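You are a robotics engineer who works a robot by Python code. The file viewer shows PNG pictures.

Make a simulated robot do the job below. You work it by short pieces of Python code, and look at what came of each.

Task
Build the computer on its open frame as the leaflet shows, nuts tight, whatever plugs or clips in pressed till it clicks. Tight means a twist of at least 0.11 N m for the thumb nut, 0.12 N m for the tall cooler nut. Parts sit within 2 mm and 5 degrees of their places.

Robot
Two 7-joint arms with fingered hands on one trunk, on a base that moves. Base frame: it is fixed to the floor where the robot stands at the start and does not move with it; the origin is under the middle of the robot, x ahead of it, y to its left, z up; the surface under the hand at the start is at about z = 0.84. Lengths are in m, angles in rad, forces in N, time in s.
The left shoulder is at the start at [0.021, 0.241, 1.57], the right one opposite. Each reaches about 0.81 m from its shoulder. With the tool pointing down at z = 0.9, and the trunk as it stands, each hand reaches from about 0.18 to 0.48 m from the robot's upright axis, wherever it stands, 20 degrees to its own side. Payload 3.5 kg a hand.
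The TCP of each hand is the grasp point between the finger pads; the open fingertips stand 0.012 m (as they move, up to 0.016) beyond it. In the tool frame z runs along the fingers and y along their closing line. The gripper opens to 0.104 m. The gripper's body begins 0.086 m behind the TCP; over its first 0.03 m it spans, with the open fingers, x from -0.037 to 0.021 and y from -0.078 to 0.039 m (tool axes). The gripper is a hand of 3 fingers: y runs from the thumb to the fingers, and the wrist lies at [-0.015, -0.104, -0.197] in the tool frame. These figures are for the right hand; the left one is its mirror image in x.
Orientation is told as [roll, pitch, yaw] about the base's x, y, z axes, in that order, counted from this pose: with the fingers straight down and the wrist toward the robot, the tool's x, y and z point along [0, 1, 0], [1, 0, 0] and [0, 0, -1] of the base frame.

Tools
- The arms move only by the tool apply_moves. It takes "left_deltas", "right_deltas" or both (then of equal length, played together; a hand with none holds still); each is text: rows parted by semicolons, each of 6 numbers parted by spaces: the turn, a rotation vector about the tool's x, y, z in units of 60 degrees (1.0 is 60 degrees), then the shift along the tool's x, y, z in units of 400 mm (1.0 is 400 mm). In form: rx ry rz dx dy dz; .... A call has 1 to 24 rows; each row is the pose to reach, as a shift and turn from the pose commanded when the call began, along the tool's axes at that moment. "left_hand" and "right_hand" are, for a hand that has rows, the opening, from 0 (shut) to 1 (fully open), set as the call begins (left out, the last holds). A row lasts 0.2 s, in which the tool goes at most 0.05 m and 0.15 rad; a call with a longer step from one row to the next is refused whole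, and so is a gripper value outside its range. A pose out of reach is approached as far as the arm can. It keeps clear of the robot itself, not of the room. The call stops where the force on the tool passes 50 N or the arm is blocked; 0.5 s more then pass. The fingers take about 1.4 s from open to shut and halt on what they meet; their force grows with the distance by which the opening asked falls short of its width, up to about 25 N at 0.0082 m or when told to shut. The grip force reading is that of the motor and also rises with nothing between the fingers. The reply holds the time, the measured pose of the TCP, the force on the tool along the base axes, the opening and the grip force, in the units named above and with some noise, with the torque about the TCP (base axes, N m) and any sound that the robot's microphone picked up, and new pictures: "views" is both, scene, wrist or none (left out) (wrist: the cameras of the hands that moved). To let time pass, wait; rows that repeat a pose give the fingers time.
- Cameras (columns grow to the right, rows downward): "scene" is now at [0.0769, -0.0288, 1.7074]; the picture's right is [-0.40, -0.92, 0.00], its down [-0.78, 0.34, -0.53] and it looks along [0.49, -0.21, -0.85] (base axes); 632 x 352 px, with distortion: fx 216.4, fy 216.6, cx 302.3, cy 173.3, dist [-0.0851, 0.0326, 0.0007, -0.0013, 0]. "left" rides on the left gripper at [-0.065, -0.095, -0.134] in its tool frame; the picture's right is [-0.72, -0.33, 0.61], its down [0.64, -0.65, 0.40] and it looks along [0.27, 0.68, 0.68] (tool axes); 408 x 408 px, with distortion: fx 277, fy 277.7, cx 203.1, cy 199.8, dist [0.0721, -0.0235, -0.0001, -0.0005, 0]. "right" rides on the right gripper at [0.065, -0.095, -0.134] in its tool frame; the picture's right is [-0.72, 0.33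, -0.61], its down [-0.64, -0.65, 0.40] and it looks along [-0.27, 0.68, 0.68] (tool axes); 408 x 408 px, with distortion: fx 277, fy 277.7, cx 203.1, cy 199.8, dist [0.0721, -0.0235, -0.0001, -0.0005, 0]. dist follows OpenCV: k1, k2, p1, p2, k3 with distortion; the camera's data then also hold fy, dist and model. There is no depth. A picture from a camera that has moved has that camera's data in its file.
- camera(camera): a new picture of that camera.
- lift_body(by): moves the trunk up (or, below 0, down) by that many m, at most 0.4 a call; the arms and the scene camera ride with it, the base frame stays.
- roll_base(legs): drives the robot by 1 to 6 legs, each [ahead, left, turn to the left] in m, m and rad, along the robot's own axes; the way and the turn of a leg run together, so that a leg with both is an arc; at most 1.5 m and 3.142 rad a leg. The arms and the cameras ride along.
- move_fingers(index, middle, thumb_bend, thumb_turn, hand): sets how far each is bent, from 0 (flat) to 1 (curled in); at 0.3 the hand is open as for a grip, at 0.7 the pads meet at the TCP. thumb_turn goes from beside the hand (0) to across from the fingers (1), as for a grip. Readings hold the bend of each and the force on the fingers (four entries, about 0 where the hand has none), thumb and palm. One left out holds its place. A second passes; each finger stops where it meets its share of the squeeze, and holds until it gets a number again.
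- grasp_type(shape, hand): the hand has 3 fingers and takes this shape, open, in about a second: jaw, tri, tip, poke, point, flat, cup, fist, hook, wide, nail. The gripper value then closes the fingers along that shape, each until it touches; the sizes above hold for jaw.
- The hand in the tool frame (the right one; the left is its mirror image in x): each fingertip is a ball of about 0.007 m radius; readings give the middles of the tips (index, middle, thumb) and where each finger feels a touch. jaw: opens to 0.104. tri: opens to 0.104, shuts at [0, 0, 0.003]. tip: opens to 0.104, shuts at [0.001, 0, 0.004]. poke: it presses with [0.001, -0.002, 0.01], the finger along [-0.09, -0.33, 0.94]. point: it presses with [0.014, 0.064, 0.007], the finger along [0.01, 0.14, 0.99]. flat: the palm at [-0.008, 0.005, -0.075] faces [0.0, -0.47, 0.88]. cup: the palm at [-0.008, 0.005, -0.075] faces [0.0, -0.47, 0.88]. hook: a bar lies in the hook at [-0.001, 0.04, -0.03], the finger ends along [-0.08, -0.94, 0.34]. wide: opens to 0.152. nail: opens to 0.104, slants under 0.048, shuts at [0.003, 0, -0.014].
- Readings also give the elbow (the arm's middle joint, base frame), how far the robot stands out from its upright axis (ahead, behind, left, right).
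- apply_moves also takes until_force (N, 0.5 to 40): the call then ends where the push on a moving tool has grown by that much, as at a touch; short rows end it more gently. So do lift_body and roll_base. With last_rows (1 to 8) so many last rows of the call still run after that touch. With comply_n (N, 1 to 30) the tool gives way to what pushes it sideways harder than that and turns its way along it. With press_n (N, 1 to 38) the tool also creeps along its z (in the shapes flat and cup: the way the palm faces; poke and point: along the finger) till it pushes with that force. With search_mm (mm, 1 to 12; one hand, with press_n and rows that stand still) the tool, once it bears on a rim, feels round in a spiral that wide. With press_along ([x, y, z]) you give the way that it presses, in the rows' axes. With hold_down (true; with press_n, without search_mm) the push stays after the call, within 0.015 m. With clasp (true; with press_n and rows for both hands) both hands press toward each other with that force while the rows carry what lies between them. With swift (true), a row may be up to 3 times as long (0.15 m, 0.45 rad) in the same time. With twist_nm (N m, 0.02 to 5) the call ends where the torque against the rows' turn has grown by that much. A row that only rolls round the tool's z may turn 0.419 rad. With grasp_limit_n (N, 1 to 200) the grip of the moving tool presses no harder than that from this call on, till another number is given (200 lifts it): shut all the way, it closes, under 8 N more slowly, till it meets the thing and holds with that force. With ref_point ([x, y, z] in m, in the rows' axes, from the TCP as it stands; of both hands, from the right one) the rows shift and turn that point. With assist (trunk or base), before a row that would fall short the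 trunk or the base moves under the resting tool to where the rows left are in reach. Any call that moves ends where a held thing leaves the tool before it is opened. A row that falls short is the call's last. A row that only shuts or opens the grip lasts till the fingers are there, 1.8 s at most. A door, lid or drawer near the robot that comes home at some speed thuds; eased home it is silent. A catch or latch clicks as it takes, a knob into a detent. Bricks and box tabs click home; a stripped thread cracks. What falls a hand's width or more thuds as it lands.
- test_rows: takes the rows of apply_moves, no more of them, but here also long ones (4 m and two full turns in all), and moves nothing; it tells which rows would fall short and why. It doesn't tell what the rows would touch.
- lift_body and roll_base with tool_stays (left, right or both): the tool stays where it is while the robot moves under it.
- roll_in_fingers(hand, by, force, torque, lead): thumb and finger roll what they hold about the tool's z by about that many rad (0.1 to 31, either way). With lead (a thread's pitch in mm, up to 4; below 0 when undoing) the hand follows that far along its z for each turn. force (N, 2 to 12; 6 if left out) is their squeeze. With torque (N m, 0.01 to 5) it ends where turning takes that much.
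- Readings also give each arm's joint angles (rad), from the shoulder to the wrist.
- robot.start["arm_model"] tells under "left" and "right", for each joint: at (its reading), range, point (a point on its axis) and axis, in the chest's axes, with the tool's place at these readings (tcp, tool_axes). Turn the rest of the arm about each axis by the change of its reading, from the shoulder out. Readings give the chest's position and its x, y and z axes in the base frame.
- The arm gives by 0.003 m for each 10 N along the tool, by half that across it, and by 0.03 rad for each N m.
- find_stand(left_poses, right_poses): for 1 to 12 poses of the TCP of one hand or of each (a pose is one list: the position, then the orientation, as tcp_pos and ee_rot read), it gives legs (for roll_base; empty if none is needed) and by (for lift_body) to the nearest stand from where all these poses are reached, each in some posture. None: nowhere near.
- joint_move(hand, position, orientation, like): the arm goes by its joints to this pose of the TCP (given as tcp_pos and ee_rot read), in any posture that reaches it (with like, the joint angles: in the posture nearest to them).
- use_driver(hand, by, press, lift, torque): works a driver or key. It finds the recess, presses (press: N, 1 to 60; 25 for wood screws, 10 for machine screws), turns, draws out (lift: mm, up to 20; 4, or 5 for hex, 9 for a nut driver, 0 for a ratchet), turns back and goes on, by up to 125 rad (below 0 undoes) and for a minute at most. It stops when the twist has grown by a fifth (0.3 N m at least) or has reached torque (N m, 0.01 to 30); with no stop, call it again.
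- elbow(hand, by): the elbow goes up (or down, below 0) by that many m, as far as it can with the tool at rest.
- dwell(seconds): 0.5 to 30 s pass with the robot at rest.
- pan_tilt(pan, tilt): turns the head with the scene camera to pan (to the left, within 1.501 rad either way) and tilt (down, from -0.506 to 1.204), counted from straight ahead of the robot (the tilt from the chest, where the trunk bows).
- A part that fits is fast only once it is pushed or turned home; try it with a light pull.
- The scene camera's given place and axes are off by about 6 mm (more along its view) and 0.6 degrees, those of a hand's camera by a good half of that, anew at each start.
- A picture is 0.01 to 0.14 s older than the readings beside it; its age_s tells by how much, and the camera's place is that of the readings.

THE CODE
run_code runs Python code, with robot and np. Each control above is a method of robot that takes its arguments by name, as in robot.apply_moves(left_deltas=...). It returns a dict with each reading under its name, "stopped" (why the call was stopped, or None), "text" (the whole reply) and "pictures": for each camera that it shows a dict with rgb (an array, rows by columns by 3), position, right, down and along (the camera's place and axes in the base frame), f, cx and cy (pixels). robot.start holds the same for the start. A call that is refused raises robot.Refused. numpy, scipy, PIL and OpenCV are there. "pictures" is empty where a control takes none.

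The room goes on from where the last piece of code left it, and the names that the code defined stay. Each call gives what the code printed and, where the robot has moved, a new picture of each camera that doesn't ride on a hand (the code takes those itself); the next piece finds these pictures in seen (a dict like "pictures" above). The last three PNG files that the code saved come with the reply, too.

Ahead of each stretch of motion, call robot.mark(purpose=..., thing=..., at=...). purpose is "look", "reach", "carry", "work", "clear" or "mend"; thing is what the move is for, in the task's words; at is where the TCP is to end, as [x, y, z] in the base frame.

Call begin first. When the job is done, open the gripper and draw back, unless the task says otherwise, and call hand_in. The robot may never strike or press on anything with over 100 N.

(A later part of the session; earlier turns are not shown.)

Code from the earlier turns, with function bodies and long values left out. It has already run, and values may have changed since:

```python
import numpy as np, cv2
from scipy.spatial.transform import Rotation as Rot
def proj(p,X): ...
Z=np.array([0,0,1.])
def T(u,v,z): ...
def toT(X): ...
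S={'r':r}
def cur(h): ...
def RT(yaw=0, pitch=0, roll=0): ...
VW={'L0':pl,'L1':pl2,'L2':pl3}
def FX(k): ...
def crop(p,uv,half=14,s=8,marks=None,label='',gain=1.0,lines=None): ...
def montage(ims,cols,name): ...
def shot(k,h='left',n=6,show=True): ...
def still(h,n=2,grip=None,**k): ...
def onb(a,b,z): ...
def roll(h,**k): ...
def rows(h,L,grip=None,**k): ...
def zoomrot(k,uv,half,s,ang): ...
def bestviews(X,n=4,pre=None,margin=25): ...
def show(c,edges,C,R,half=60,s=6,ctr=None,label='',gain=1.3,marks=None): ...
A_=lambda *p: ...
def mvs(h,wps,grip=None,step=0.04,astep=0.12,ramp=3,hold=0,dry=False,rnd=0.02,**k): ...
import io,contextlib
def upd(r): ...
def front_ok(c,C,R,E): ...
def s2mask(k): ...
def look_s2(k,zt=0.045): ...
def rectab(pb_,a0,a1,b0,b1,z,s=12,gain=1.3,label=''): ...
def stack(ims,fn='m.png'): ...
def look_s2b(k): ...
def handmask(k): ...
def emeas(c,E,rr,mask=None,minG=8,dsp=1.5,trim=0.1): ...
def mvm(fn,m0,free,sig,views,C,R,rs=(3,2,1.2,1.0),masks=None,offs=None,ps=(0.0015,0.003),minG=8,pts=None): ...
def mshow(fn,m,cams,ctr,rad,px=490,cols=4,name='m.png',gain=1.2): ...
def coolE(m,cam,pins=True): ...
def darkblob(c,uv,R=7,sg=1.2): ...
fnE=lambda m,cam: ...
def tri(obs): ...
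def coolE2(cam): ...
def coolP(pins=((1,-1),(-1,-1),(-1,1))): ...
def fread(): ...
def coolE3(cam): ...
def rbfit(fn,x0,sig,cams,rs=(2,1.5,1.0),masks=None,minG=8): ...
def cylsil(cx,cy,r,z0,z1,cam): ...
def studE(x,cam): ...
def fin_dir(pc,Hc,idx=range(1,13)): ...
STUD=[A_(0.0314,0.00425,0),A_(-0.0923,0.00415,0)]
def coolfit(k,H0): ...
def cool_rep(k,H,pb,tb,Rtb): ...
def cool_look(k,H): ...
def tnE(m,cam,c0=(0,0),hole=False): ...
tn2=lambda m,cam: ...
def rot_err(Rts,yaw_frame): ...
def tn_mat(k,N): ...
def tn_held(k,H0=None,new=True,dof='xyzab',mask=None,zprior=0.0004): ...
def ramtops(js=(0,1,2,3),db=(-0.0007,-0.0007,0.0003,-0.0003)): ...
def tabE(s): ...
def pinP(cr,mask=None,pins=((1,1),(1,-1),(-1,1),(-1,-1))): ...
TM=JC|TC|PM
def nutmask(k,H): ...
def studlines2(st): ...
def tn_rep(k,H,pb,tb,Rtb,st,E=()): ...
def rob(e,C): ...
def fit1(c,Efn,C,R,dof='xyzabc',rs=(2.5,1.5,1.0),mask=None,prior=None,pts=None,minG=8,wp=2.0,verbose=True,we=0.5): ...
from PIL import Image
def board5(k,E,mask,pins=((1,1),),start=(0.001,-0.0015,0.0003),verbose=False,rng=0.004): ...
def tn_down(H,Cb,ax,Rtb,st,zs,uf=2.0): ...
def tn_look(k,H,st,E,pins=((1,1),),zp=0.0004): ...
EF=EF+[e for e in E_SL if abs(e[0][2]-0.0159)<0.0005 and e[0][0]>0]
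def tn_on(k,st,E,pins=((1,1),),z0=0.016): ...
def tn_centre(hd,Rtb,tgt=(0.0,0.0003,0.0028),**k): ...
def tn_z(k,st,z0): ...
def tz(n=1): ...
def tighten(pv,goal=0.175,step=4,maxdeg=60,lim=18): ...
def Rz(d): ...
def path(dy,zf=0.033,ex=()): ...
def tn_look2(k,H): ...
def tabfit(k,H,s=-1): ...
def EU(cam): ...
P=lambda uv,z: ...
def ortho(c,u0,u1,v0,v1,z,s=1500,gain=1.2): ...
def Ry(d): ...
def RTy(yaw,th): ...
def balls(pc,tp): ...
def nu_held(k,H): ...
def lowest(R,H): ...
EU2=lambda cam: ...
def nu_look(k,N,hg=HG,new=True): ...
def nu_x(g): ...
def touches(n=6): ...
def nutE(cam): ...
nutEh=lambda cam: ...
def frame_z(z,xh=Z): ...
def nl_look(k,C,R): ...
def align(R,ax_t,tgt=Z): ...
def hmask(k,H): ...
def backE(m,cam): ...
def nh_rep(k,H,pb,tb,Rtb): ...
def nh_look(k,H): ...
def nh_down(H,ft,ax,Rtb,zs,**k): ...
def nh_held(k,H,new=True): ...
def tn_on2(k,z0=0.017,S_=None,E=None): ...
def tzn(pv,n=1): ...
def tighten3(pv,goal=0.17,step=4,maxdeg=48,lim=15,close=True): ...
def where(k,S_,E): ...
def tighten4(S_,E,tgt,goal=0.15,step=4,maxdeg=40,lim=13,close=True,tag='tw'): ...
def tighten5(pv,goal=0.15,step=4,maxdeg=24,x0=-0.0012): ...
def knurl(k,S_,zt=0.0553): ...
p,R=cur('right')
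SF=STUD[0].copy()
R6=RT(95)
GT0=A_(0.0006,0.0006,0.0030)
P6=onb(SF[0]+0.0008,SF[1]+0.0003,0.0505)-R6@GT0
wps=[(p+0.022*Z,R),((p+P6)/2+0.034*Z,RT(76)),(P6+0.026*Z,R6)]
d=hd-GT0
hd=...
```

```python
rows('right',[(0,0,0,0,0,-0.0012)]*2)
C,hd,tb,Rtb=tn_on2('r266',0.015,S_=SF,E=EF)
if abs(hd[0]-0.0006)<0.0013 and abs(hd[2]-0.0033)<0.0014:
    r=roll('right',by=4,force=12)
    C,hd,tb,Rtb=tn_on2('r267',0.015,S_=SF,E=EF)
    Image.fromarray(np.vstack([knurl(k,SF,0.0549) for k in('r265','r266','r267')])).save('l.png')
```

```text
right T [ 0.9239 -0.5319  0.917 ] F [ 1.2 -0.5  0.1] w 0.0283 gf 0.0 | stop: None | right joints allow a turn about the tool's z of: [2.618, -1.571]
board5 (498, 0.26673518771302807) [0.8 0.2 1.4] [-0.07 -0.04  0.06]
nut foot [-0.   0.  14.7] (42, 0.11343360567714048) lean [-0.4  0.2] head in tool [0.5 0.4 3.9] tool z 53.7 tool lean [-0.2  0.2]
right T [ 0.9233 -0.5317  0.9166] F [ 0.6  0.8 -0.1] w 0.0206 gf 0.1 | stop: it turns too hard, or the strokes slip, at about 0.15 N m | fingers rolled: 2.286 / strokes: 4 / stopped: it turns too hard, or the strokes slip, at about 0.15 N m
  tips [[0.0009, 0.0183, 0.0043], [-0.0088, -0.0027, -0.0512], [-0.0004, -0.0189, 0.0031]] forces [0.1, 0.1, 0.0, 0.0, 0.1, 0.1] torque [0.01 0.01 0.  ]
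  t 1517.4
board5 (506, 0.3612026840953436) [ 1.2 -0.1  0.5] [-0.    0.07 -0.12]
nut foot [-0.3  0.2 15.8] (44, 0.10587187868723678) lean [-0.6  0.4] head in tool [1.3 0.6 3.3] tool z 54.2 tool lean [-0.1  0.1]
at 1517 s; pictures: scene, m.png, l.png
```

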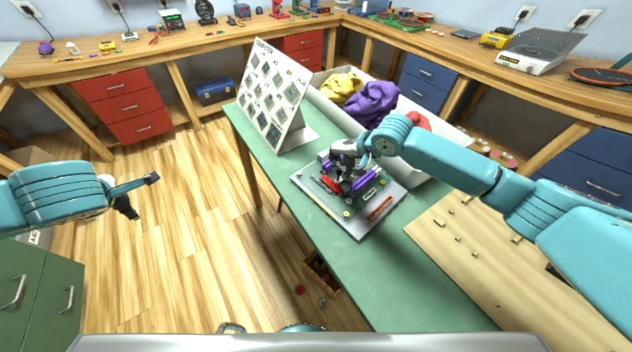

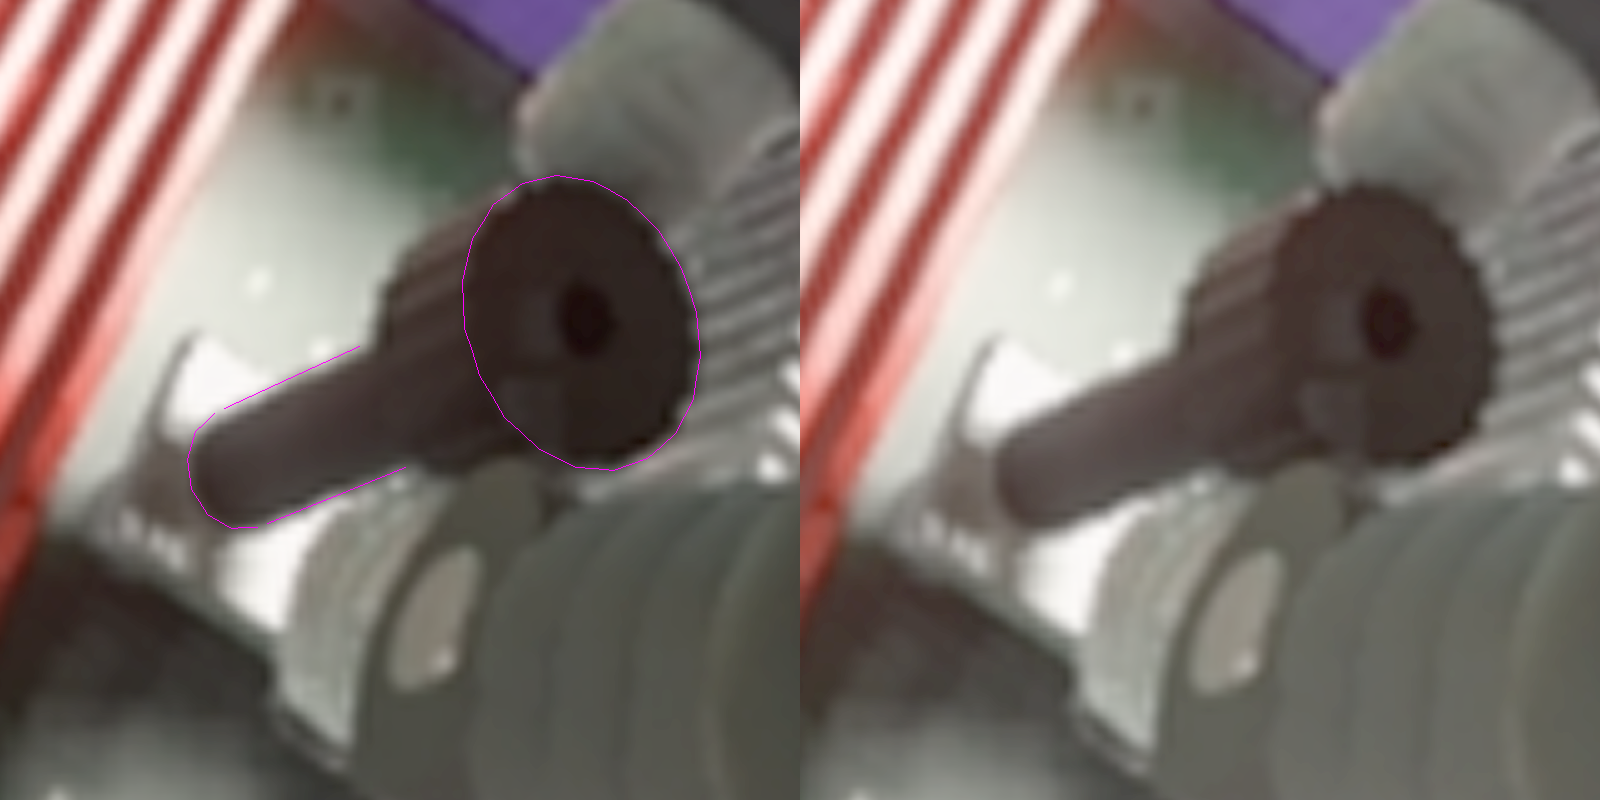

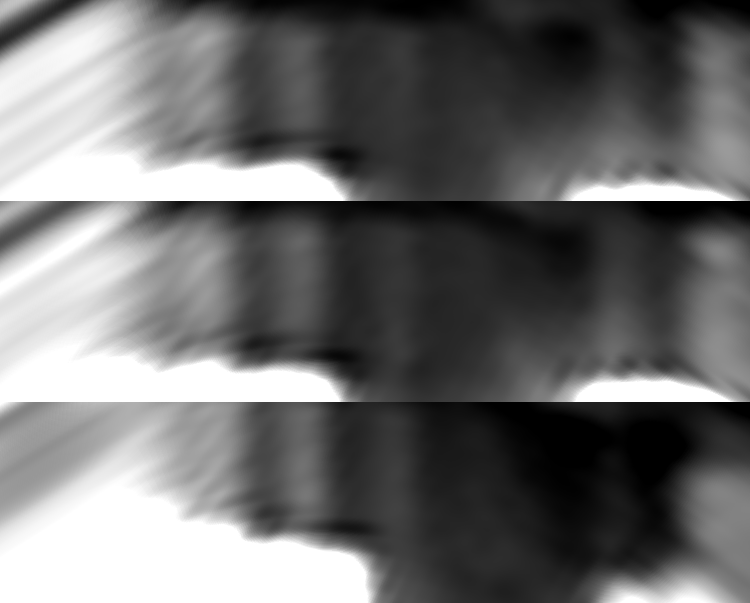

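```python
hd0=A_(0.0007,0.0005,0.0038)
upd(robot.grasp_type(shape='jaw',hand='right'))
JT=A_(-0.0009,0.0014,0.0034); Rz_=Rot.from_euler('z',-8,degrees=True).as_matrix(); d=Rz_@(hd0-JT)*0.8
rows('right',[(0,0,-8*t,*(d*t)) for t in(0.4,0.8,1,1,1)],grip=0.25,ref_point=list(hd0)); fread()
C,hd,tb,Rtb=tn_on2('r268',0.015,S_=SF,E=EF)
```

```text
right T [ 0.9247 -0.5309  0.9155] F [ 0.8 -0.5  0.6] w 0.028 gf 1.5 | stop: None | right joints allow a turn about the tool's z of: [2.793, -1.396]
['right_wrist_force: [0.6, -0.7, 0.6]', 'right_mean force: [-0.1, 0.04, 0.04]', 'right_ft_torque: [-0.01, 0.0, -0.05]', 'right_gripper_width: 0.028', 'right_finger_force: 1.5', 'right_finger forces: [0.0, 0.0, 0.0, 0.1, 0.0, 0.0]', 'right_fingertips: [[0.0057, 0.0205, 0.0048], [-0.0113, 0.0209, 0.0036], [0.0006, -0.0228, 0.003]]']
board5 (505, 0.2015152650304043) [ 0.2  0.1 -0.2] [ 0.   -0.04  0.04]
nut foot [ 0.  0. 15.] (42, 0.19773158636239901) lean [-0.3 -0.1] head in tool [-0.9  0.5  2.9] tool z 52.9 tool lean [-0.3 -0. ]
at 1520 s; pictures: scene, m.png
```

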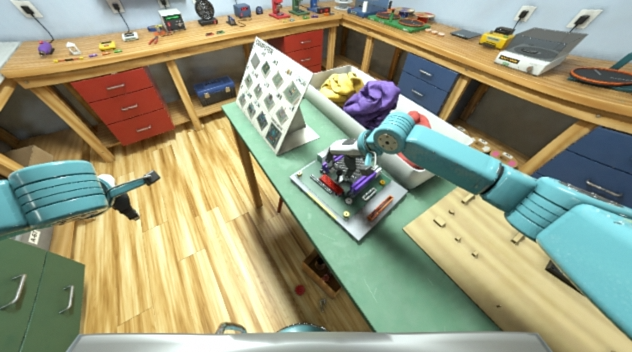

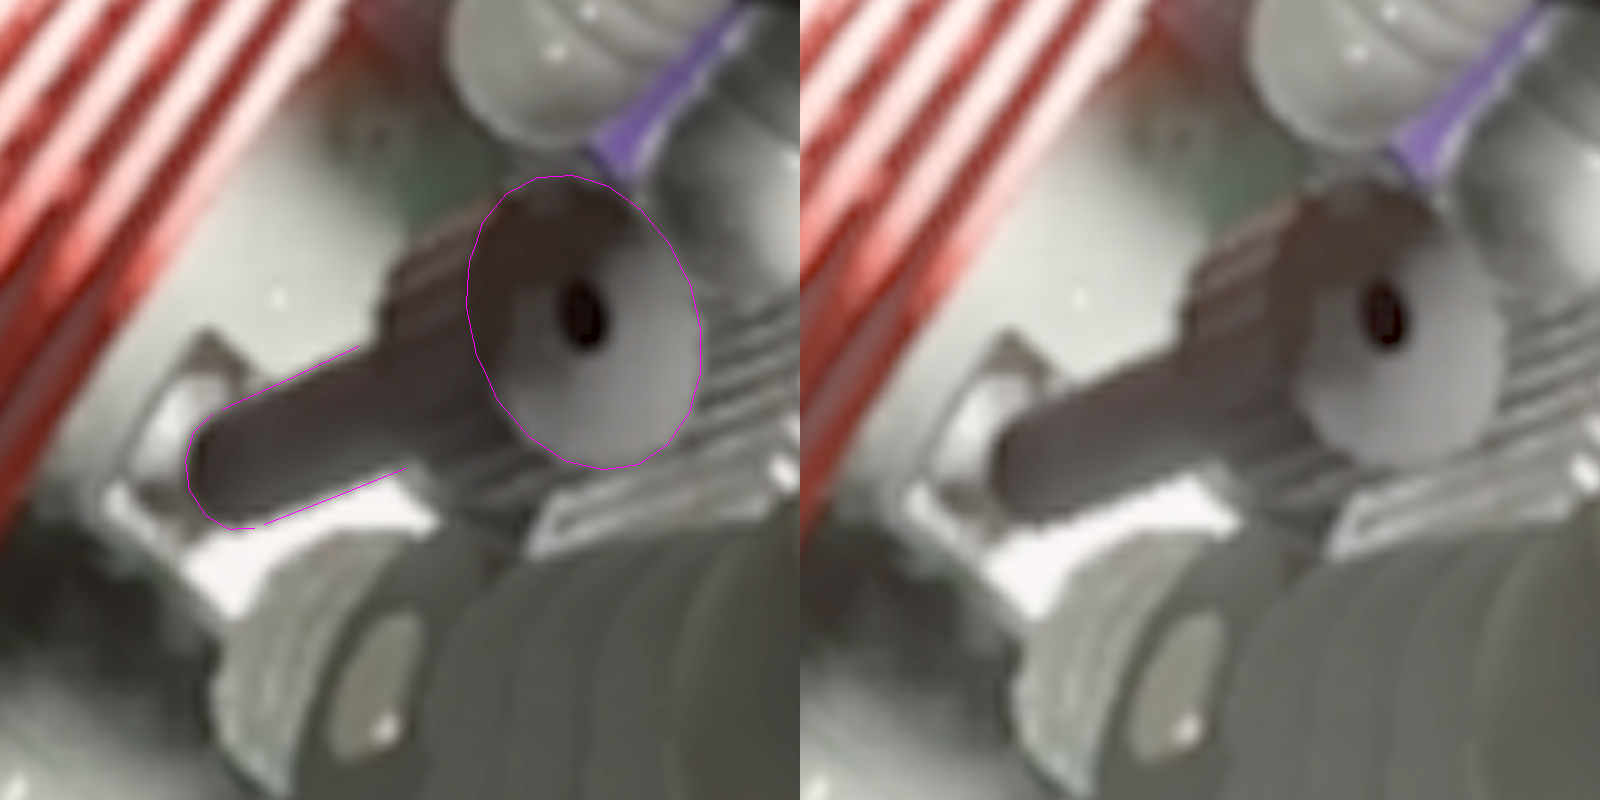

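```python
def tighten6(pv,goal=0.135,steps=(8,5,4,3,3,2,2,2),x0=-0.0009):
    done=0; L=[]
    for step in steps:
        F=cur('right')[1].T@np.array(S['r']['right_wrist_force']); e=np.clip(A_((F[0]-min(3.5,1+done*0.15))*0.00015,F[1]*0.0003,0)[:2],-0.0015,0.0015)
        with contextlib.redirect_stdout(io.StringIO()): r=rows('right',[(0,0,step/2,e[0],e[1],0),(0,0,step,e[0],e[1],0)],ref_point=list(pv))
        done+=step; t=tzn(pv)
        if t[0]>goal-0.03: t=tzn(pv,5)
        L.append(t.mean()); r=S['r']; tp=np.array(r['right_fingertips']); F=cur('right')[1].T@np.array(r['right_wrist_force']); ff=r['right_finger forces']
        print('  deg',done,'tq %.3f'%t.mean(),t.round(2),'F',F.round(1),(tp[:,:2]*1e3).round(1).tolist(),[ff[0],ff[1],ff[4]])
        if r['stopped'] or (len(t)>1 and t.mean()>goal) or abs(tp[2,0]-x0)>0.005 or np.hypot(*F[:2])>6.5 or ff[4]<4: break
    return L
still('right',4,grip=0.0,grasp_limit_n=16); fread()
L=tighten6((-0.0009,0.0005,0.003))
```

```text
right T [ 0.9249 -0.5307  0.9153] F [ 1.4  0.8 -0.8] w 0.0076 gf 15.5 | stop: None | right joints allow a turn about the tool's z of: [2.793, -1.396]
['right_wrist_force: [1.6, 0.3, -0.8]', 'right_mean force: [0.43, -0.14, 0.29]', 'right_ft_torque: [-0.02, -0.01, -0.04]', 'right_gripper_width: 0.0076', 'right_finger_force: 15.5', 'right_finger forces: [10.4, 3.6, 0.0, 0.0, 12.1, 0.0]', 'right_fingertips: [[0.005, 0.0096, 0.005], [-0.0115, 0.0097, 0.0027], [0.0014, -0.0141, 0.0033]]', 'right_touch: [[0.0041, 0.0068, 0.0052], [-0.0067, 0.0062, 0.0032], [-0.0012, -0.0091, 0.0028]]']
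  deg 8 tq -0.001 [-0.] F [1.9 0.2 0.9] [[7.1, 9.4], [-11.5, 9.7], [-0.6, -12.3]] [12.1, 4.3, 14.6]
  deg 13 tq 0.018 [0.02] F [ 4.  -0.4 -0.9] [[7.1, 9.4], [-11.5, 9.7], [-1.3, -13.0]] [12.4, 4.0, 14.5]
  deg 17 tq 0.067 [0.07] F [ 3.4  0.9 -0.1] [[7.1, 9.4], [-11.5, 9.7], [-1.3, -13.0]] [13.4, 4.8, 14.3]
  deg 20 tq 0.098 [0.1] F [ 2.9  0.7 -0.9] [[6.9, 8.8], [-11.5, 9.7], [-0.9, -12.7]] [14.6, 4.6, 15.4]
  deg 23 tq 0.129 [0.11 0.13 0.16 0.12 0.13] F [ 3.8 -1.5  0.3] [[6.9, 8.8], [-11.4, 9.8], [-0.2, -14.1]] [15.0, 4.7, 15.6]
  deg 25 tq -0.011 [-0.01] F [ 8.   8.  -0.2] [[7.0, 4.9], [-10.9, 7.9], [10.4, 2.7]] [8.0, 5.7, 11.3]
at 1527 s; pictures: scene
```

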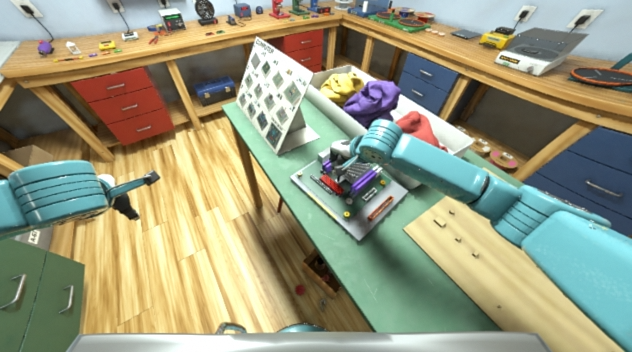

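```python
robot.mark(purpose='clear',thing='front tall cooler nut',at=list(cur('right')[0]+0.035*Z))
still('right',3,grip=0.30); fread()
p,R=cur('right'); mvs('right',[(p+0.035*Z,R)],step=0.015)
k='r269'; shot(k,'right',n=8,show=False); pb,tb,Rtb=board5(k,EF+ramtops(),TM,pins=(),start=(0.0005,0,0.0005),rng=0.007)
show(pb,front_ok(pb,np.zeros(3),np.eye(3),EF+ramtops()),np.zeros(3),np.eye(3),200,3,ctr=(0.03,0,0.03),gain=1.2).save('m.png')
zoomrot('R2',(320,145),60,8,-33).save('a.png') if False else None
```

```text
right T [ 0.9271 -0.533   0.914 ] F [-0.3  0.1 -0.3] w 0.0321 gf 0.0 | stop: None | right joints allow a turn about the tool's z of: [2.269, -1.92]
['right_wrist_force: [-0.3, 0.2, -0.3]', 'right_mean force: [0.9, -3.0, -0.03]', 'right_ft_torque: [-0.03, -0.01, 0.03]', 'right_gripper_width: 0.0321', 'right_finger_force: 0.0', 'right_finger forces: [0.1, 0.0, 0.1, 0.0, 0.0, 0.0]', 'right_fingertips: [[0.006, 0.0218, 0.0044], [-0.0109, 0.0233, 0.0036], [0.0, -0.0242, 0.0024]]']
right T [ 0.9244 -0.5285  0.9489] F [0.3 0.9 0.5] w 0.0321 gf 0.0 | stop: None | right joints allow a turn about the tool's z of: [2.443, -1.92]
   err mm [-2.8  4.5 -0.1] deg 0.52
board5 (1169, 0.20020243738699373) [ 0.9 -0.   0.5] [-0.04 -0.03  0.24]
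at 1531 s; pictures: scene, m.png
```

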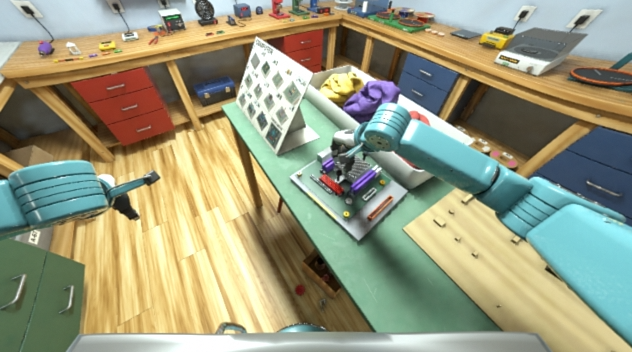

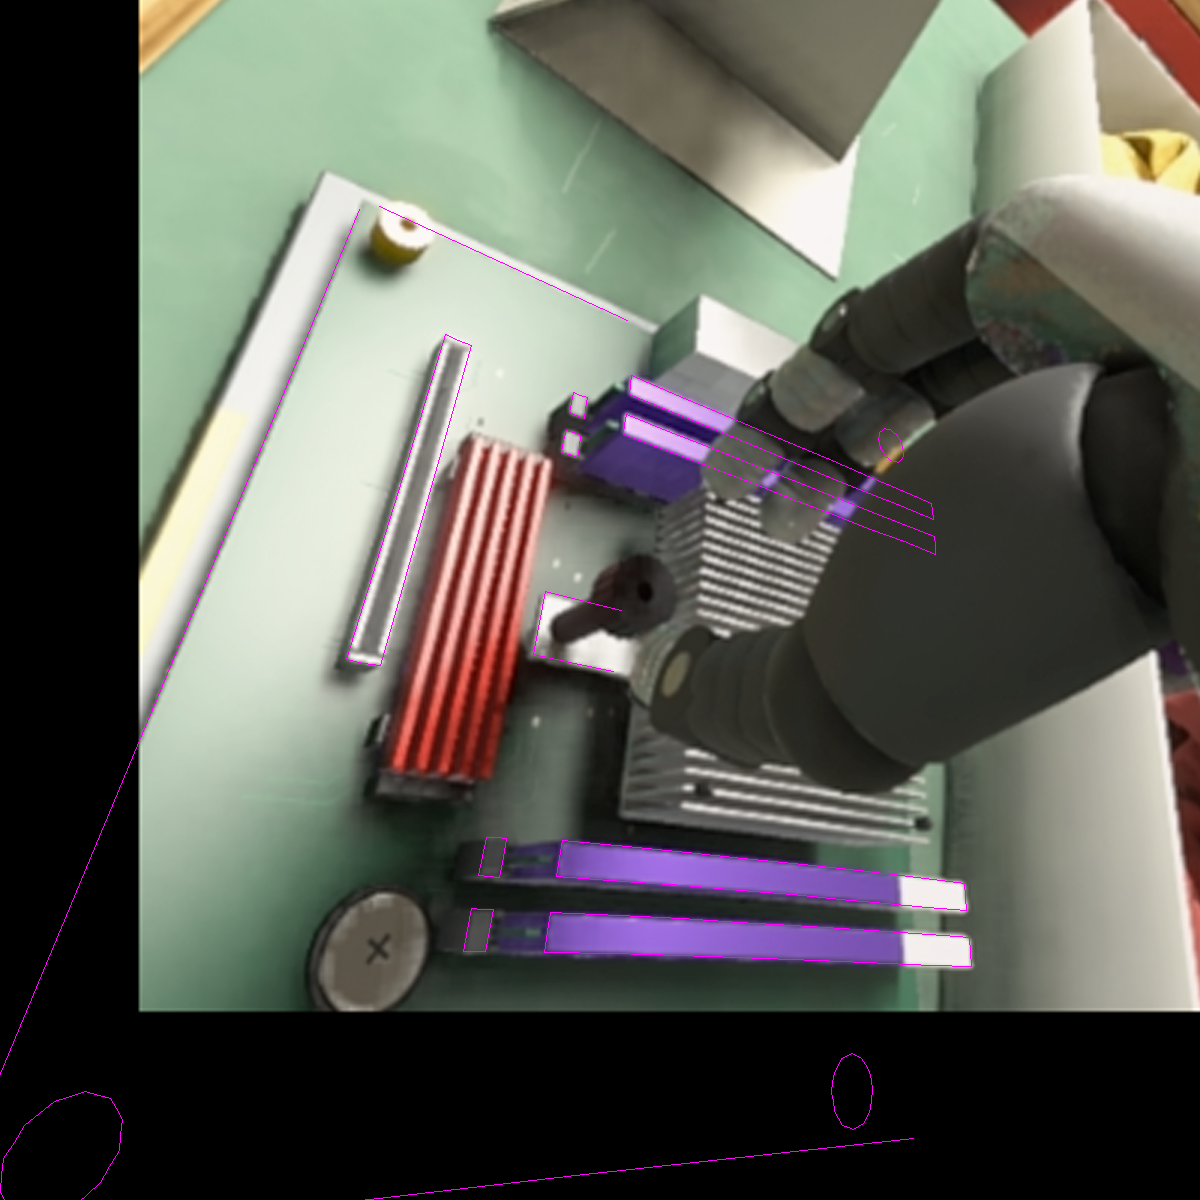

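```python
montage([zoomrot('R2',(320,145),45,10,-33),zoomrot('R2',(370,230),45,10,-33)],2,'a.png')
Xp=T(0.615,0.078,0.868); print(bestviews(Xp))
ims=[]
for kk in('r126','r127','r239','r240','r96','r135'):
    c=FX(kk); d=np.linalg.norm(c['position']-Xp); ims.append(crop(c,proj(c,Xp),int(277*0.05/d),max(1,int(320/(277*0.05/d))),gain=1.1,label=kk))
montage(ims,3,'b.png')
```

```text
[(np.float64(0.11426243362837063), 'r127', array([ 92.2008, 213.875 ])), (np.float64(0.11457126947709893), 'r128', array([ 92.0645, 213.8997])), (np.float64(0.1321191919437896), 'r129', array([ 78.4453, 231.4322])), (np.float64(0.14411925497278386), 'r104', array([169.7495, 185.4244])), (np.float64(0.145363842728574), 'r103', array([168.0314, 183.5331])), (np.float64(0.14613297959923094), 'r105', array([173.7761, 186.8209])), (np.float64(0.1486723231294743), 'r106', array([169.7911, 192.4164])), (np.float64(0.14873249240417236), 'r107', array([169.8664, 192.2511])), (np.float64(0.14939561375297958), 'r102', array([171.7893, 180.3343])), (np.float64(0.15032884077992273), 'r99', array([188.9198, 184.7385])), (np.float64(0.15308162662071154), 'r101', array([170.4394, 180.9607])), (np.float64(0.15590831024594398), 'r100', array([170.833 , 173.5271])), (np.float64(0.15658179053731813), 'r98', array([167.2638, 171.147 ])), (np.float64(0.16673201249162473), 'r126', array([ 50.4614, 263.2966])), (np.float64(0.18210422997687634), 'r97', array([137.8336, 198.7428])), (np.float64(0.23381694334896494), 'r96', array([119.2989, 240.6485])), (np.float64(0.2926949712741285), 'r135', array([284.3724, 382.9583])), (np.float64(0.3631506079060619), 'r239', array([191.283 , 282.0939])), (np.float64(0.40045728854466867), 'M2', array([246.7326, 168.2942])), (np.float64(0.47455739727963225), 'N24', array([268.7491,  75.7629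])), (np.float64(0.4764285190742217), 'N23', array([270.5129,  76.2003])), (np.float64(0.4796328989435622), 'N19', array([267.3218,  83.9852])), (np.float64(0.48001429248351773), 'N20', array([267.0946,  84.6145])), (np.float64(0.48567069733807644), 'N12', array([258.8367, 105.4937])), (np.float64(0.48635818188135704), 'N13', array([259.1711, 105.1066])), (np.float64(0.4909817070690539), 'B9', array([152.3558,  28.7472])), (np.float64(0.4955733555010638), 'B5', array([187.2546,  37.3878])), (np.float64(0.503509765154436), 'B2', array([187.6024,  39.6303])), (np.float64(0.5046879102091035), 'B8', array([203.8293,  51.2684])), (np.float64(0.5047139005842365), 't', array([203.8531,  51.3784])), (np.float64(0.5047747450766265), 'B6', array([203.7624,  51.2538])), (np.float64(0.5047747450766265), 'B7', array([203.7624,  51.2538])), (np.float64(0.5054083531221418), 'B1', array([193.3571,  47.5904])), (np.float64(0.5490981718009252), 'r0', array([ 45.4883, 123.8509])), (np.float64(0.8985040738670056), 'F1', array([ 81.1816, 139.0401])), (np.float64(1.5925491156084763), 'L2', array([95.7579, 62.1048]))]
at 1531 s; pictures: a.png, b.png
```

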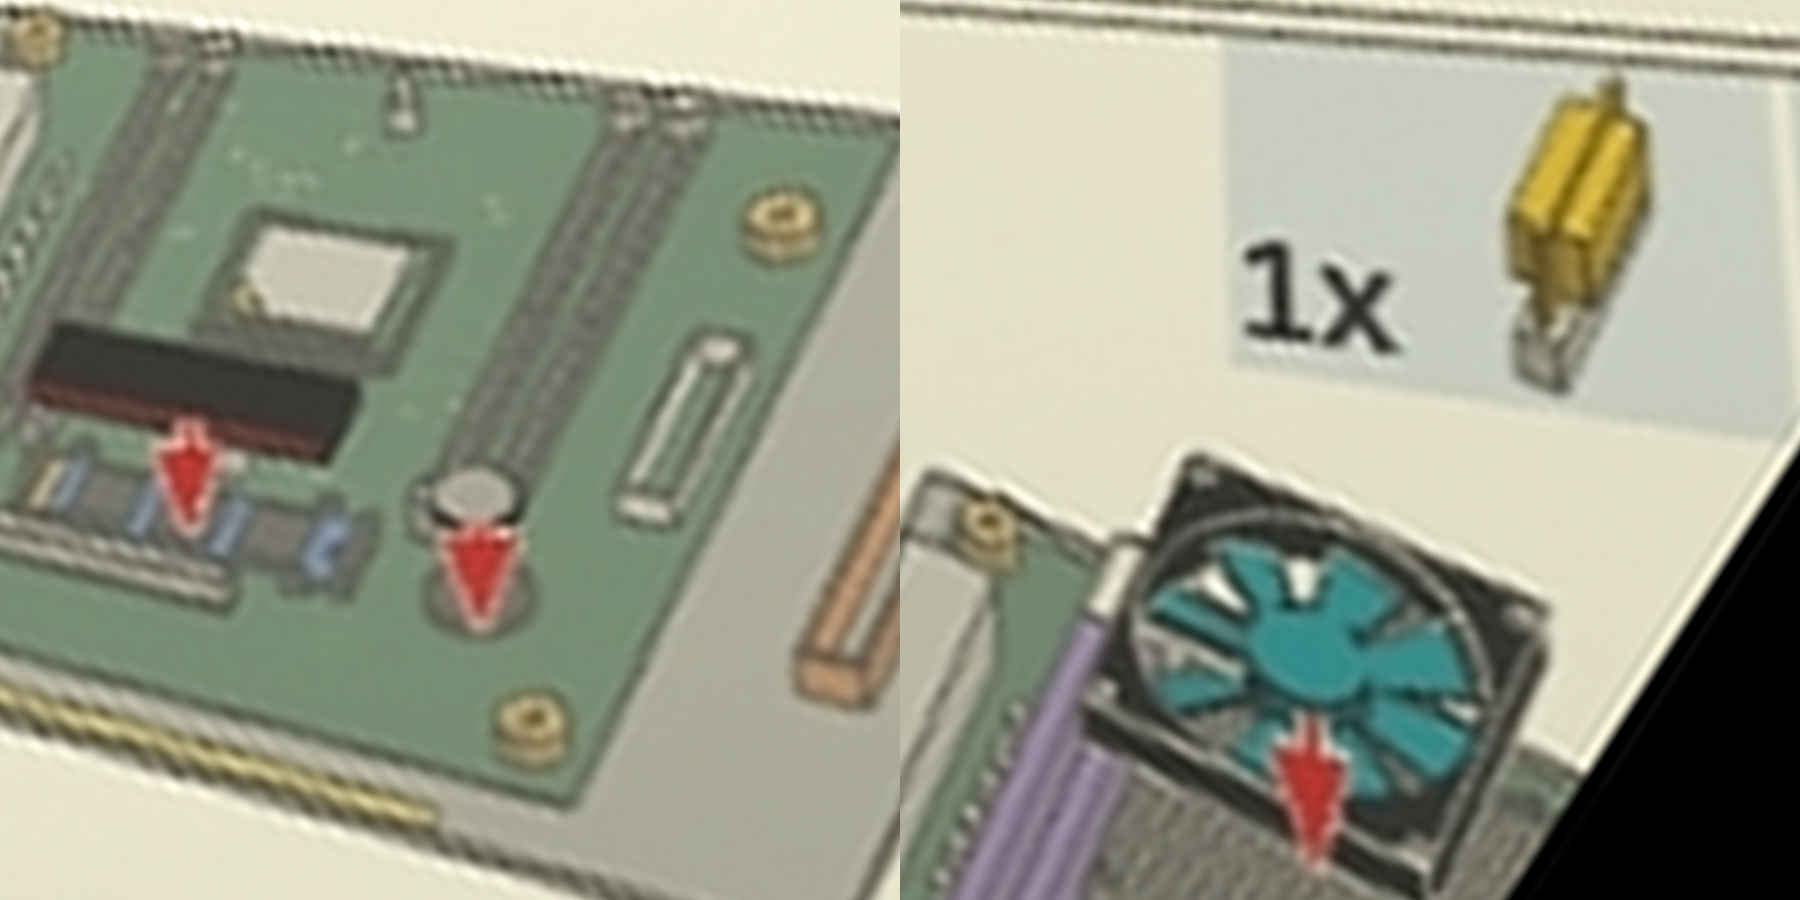

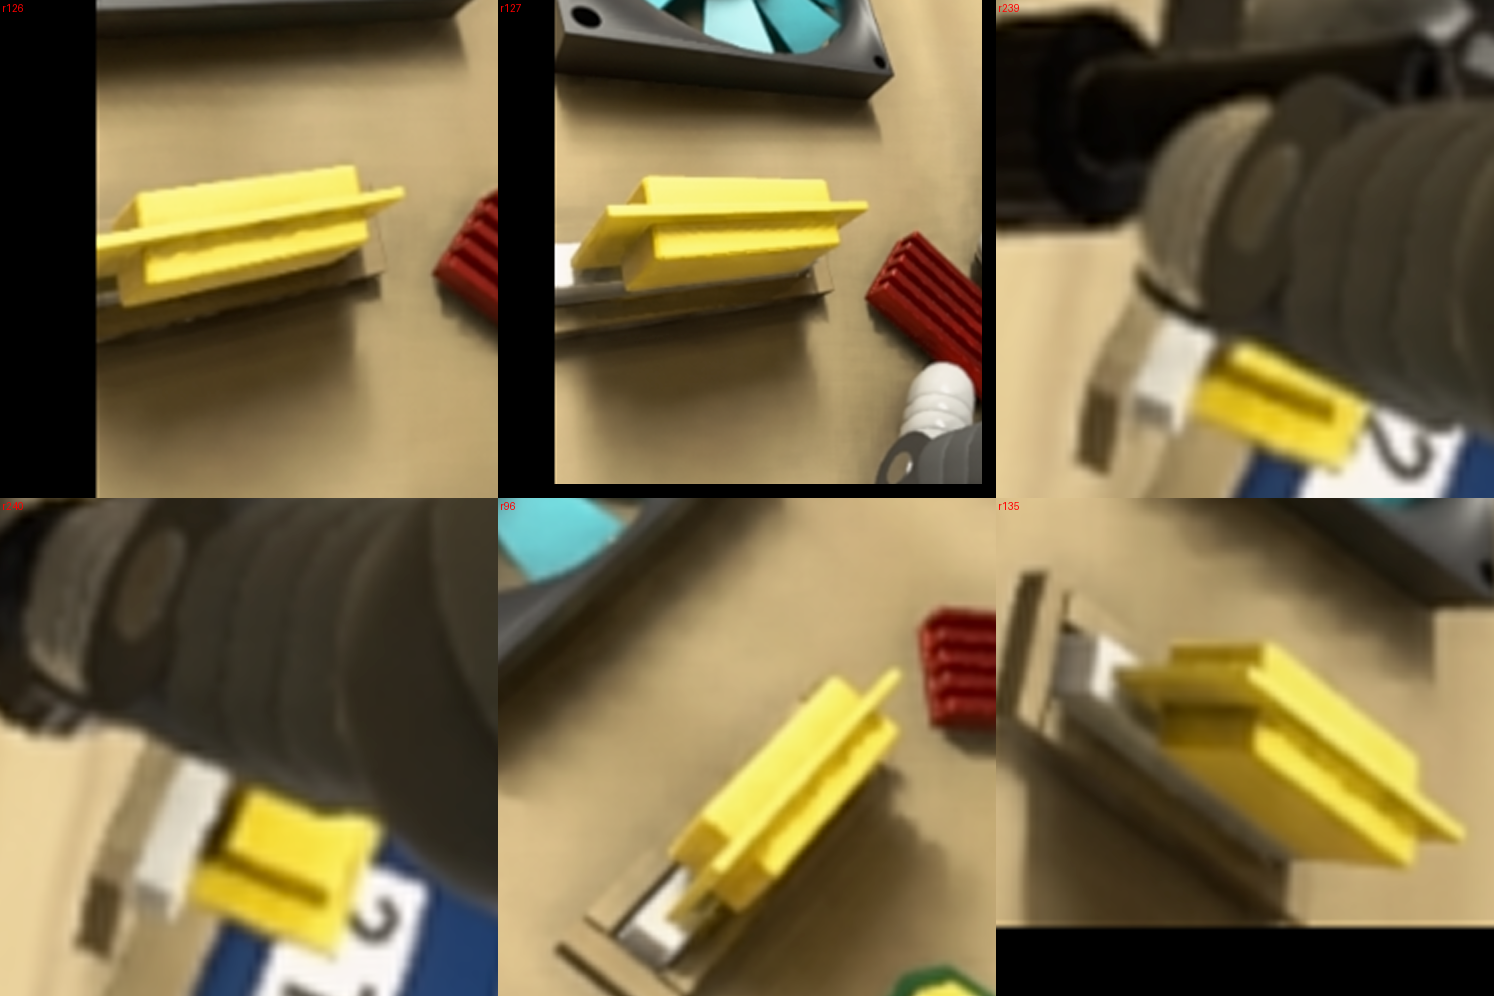

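```python
print([k for k in VW if not re.match(r'r\d+$|tw|rtw',k)] if 're' in globals() else [k for k in VW if not k.startswith('r')])
montage([zoomrot(k,(280,190),170,2.9,-33) for k in('R2','R3')],2,'a.png')
ims=[]
for kk in('r239','r240','r241','r104','r99','r129'):
    c=FX(kk); d=np.linalg.norm(c['position']-Xp); h=int(277*0.04/d); ims.append(crop(c,proj(c,Xp),h,max(1,int(330/h)),gain=1.1,label=kk))
montage(ims,3,'b.png')
```

```text
['L0', 'L1', 'L2', 'R0', 'R1', 'R2', 'R3', 'R4', 'A1', 'A2', 'F1', 'M1', 'M2', 'B1', 'B2', 'B3', 'B4', 'B5', 'B6', 'B7', 'B8', 't', 'B9', 'B10', 'B11', 'B12', 'B13', 'B14', 'B15', 'B16', 'B17', 'B18', 'B19', 'B20', 'B21', 'B22', 'B23', 'B24', 'B25', 'B26', 'G1', 'N1', 'N2', 'N3', 'N4', 'N5', 'N6', 'N7', 'N8', 'N9', 'N10', 'N11', 'N12', 'N13', 'N14', 'N15', 'N16', 'N17', 'N18', 'N19', 'N20', 'N21', 'N22', 'N23', 'N24', 'N250', 'N251', 'N26', 'S1', 'S2', 'S3', 'S4', 'S5', 'S6', 'N1a', 'N1b', 'N1c', 'N1d', 'N1e', 'N1f', 'N1g', 'N1h', 'N1i', 'N1j', 'N1k', 'N1l', 'N1m', 'N1n', 'N1o0', 'N1o1', 'N1o2', 'N1o3', 'N1p', 'N1q', 'N1r', 'N1s', 'N1t', 'N1u', 'tw0', 'tw1', 'tw2', 'tw3', 'tw4', 'tw5', 'N1v', 's1', 'Lp', 's67', 'Lv1']
at 1531 s; pictures: a.png, b.png
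```

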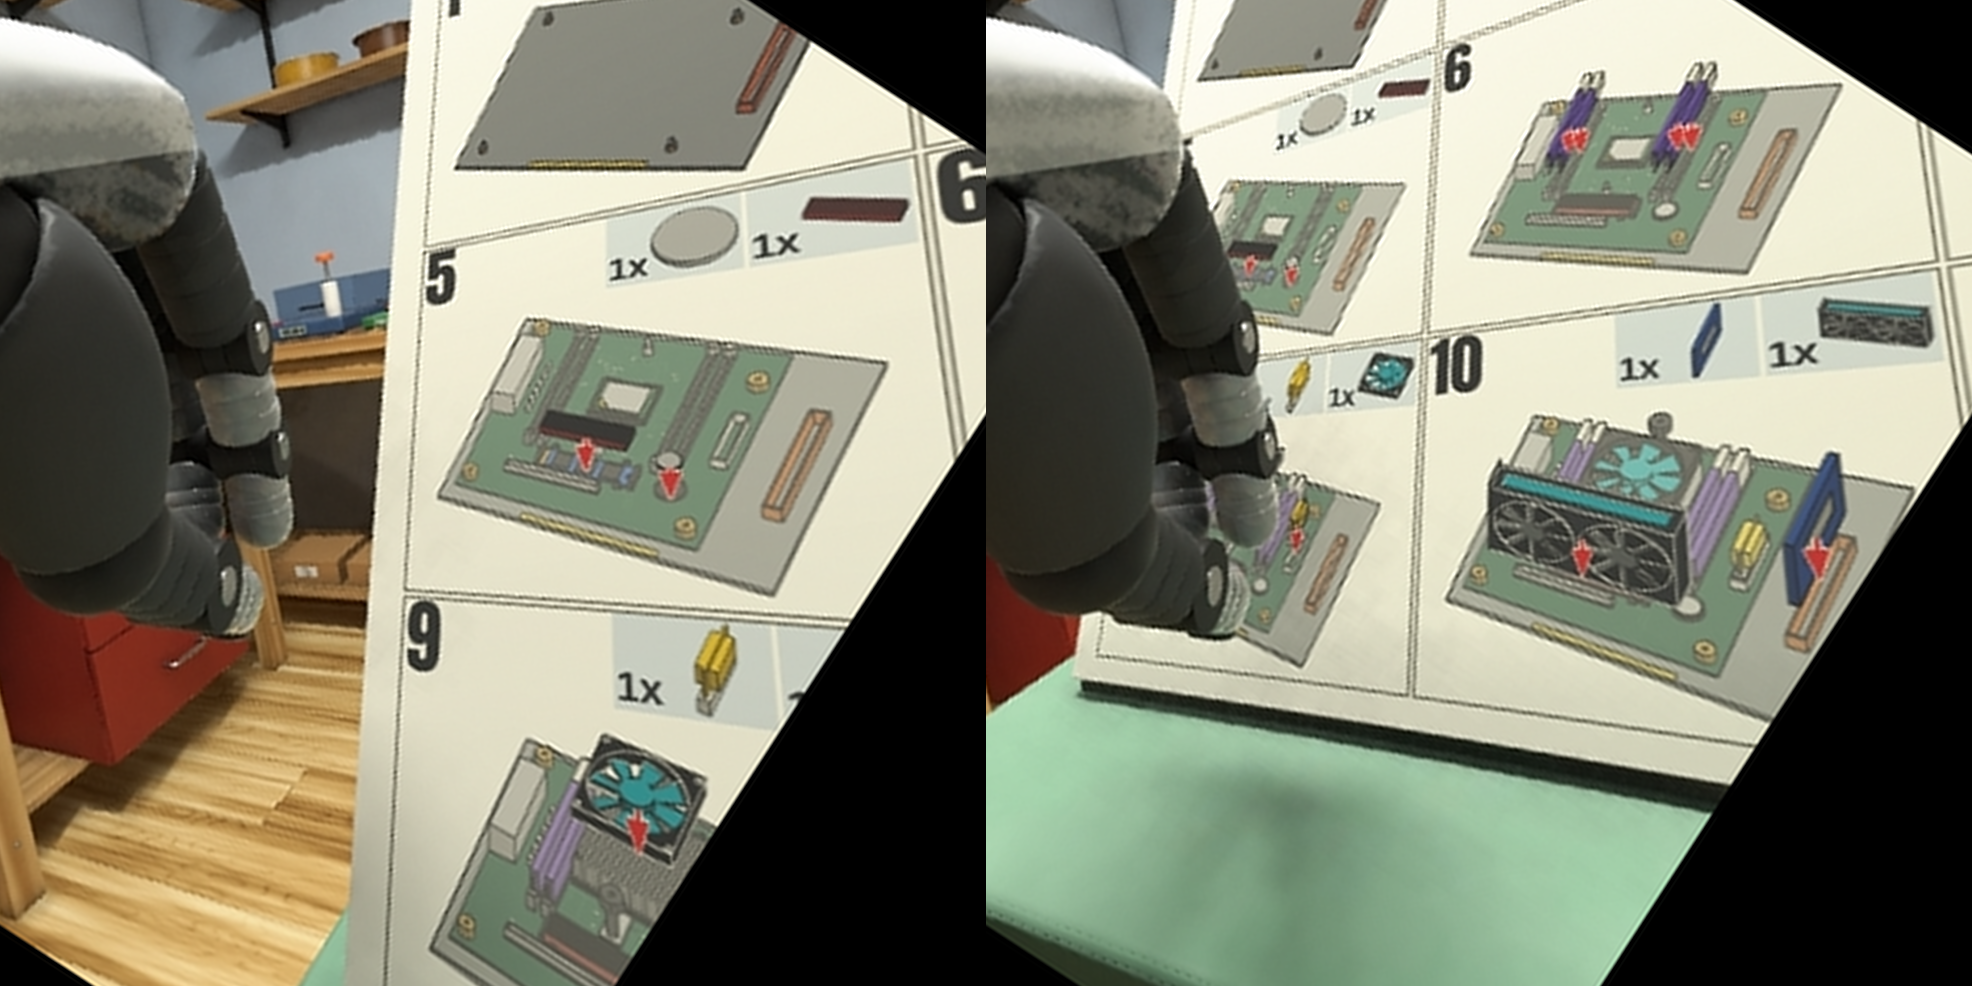

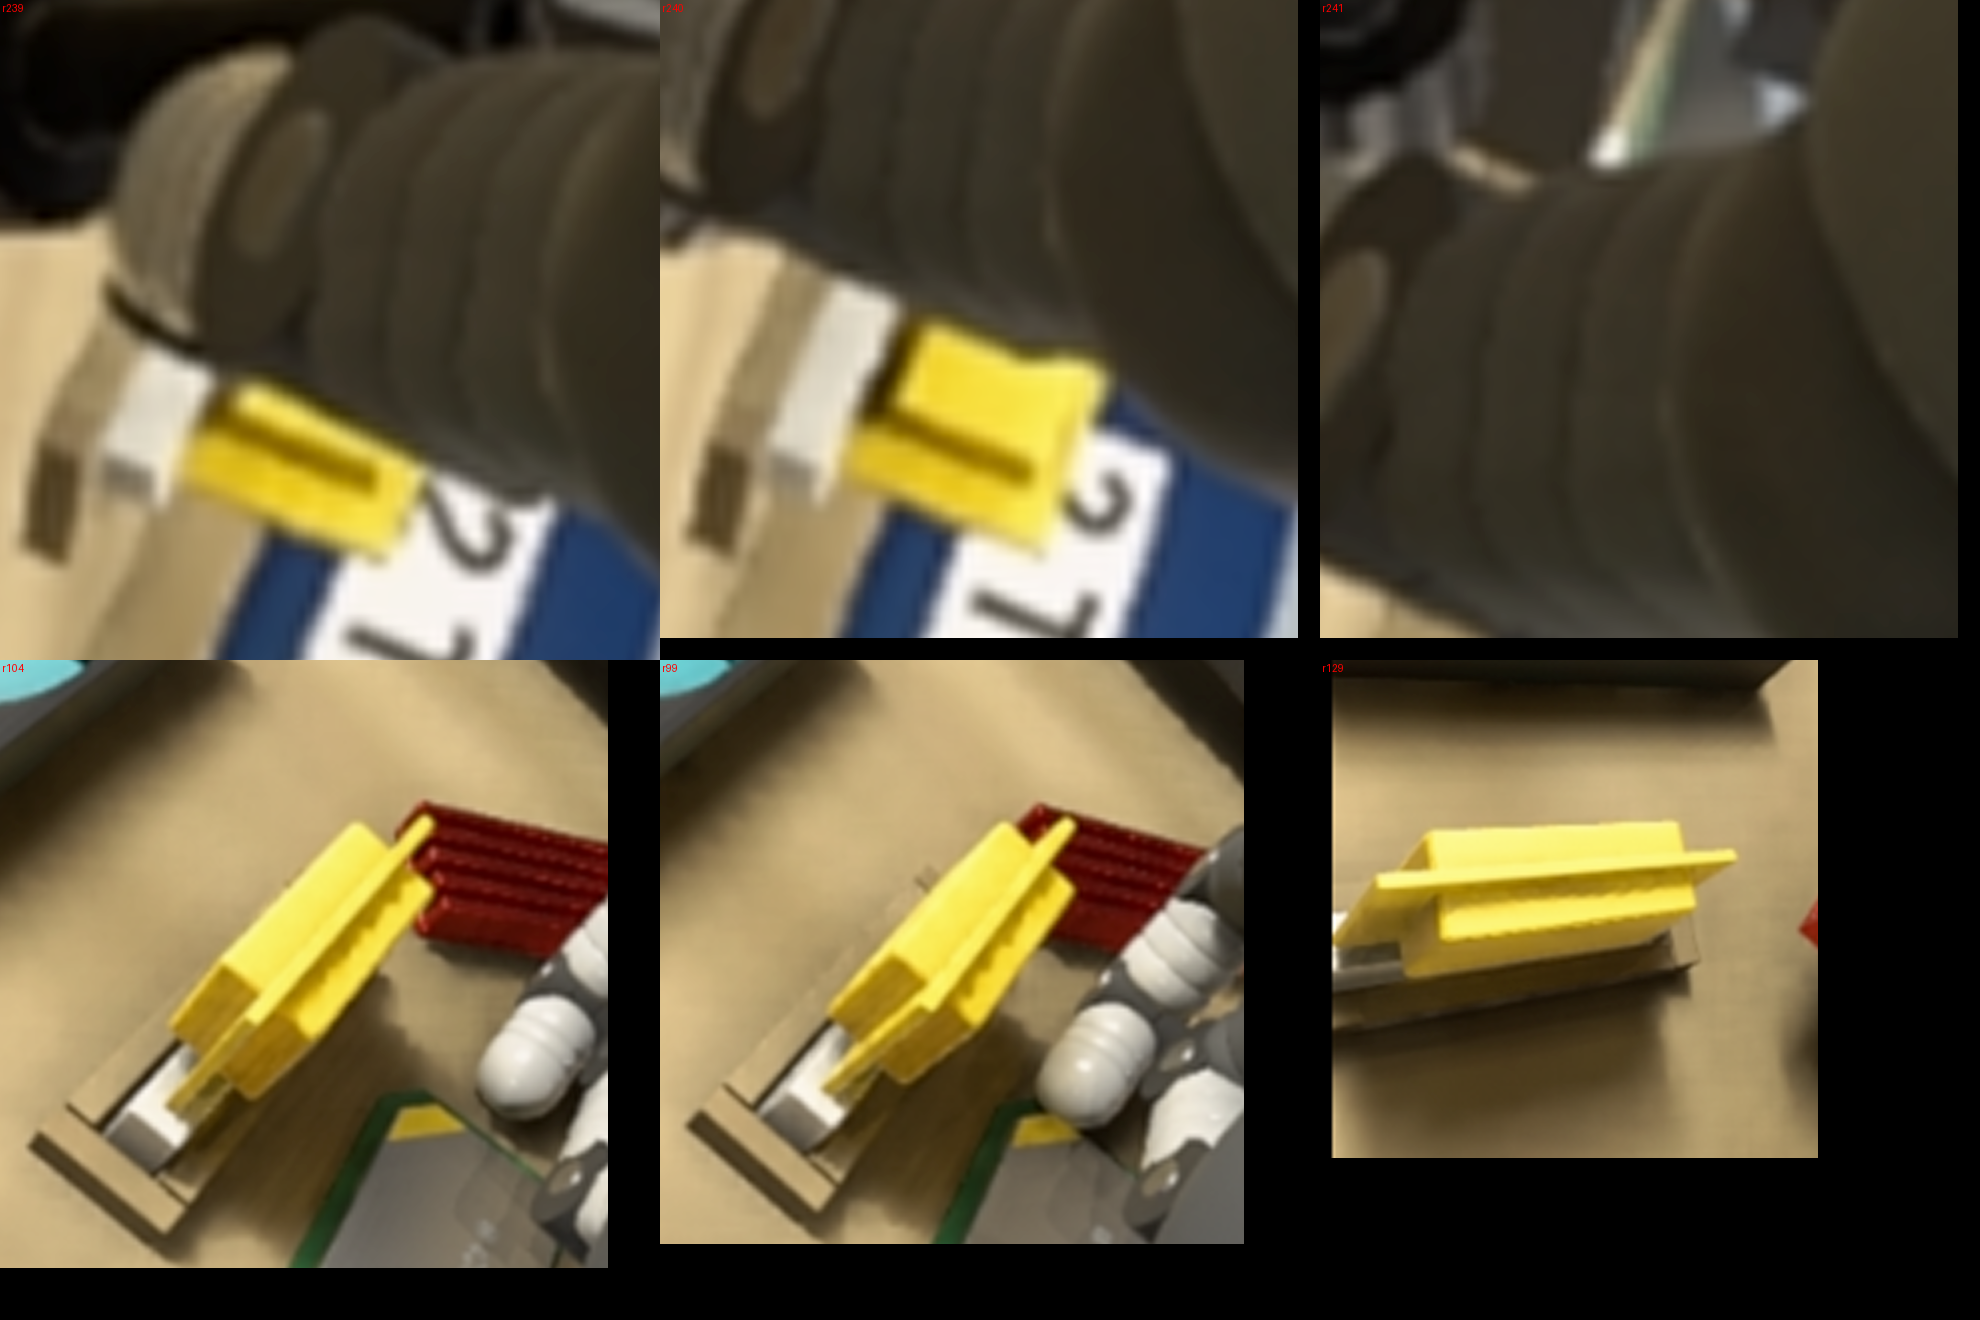

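```python
def px(kk,xy,rad=0.04,S_=330):
    c=FX(kk); d=np.linalg.norm(c['position']-Xp); h=int(277*rad/d); s=max(1,int(S_/h)); return (c,proj(c,Xp)-h+np.array(xy)/s)
for nm,obs in dict(near=[('r104',(248,362)),('r129',(58,220)),('r240',(385,550))],far=[('r104',(431,160)),('r129',(413,195)),('r99',(411,163))],bodyN=[('r104',(306,376)),('r129',(124,277))],bodyF=[('r104',(433,226)),('r129',(374,250))],bladelow=[('r104',(170,448)),('r240',(185,470)),('r129',(15,283))],white=[('r104',(125,448)),('r99',(125,432))]).items():
    X,e=tri([px(*o) for o in obs]); print(nm,toT(X),e)
```

```text
near [0.6399 0.0769 0.8837] [[-1.46, -0.4], [1.08, 1.56], [0.2, 0.13]]
far [0.5987 0.0776 0.8857] [[-0.87, 0.28], [-0.17, 0.81], [0.64, -0.88]]
bodyN [0.6344 0.0831 0.8818] [[-0.03, -0.12], [-0.09, 0.16]]
bodyF [0.6047 0.0837 0.8834] [[0.12, 0.65], [0.34, -0.74]]
bladelow [0.6397 0.0772 0.8604] [[-1.15, 0.45], [0.18, 0.08], [1.49, 0.44]]
white [0.6397 0.0738 0.8541] [[0.05, 0.9], [-0.04, -0.86]]
at 1531 s; pictures: none, as the robot has not moved
```

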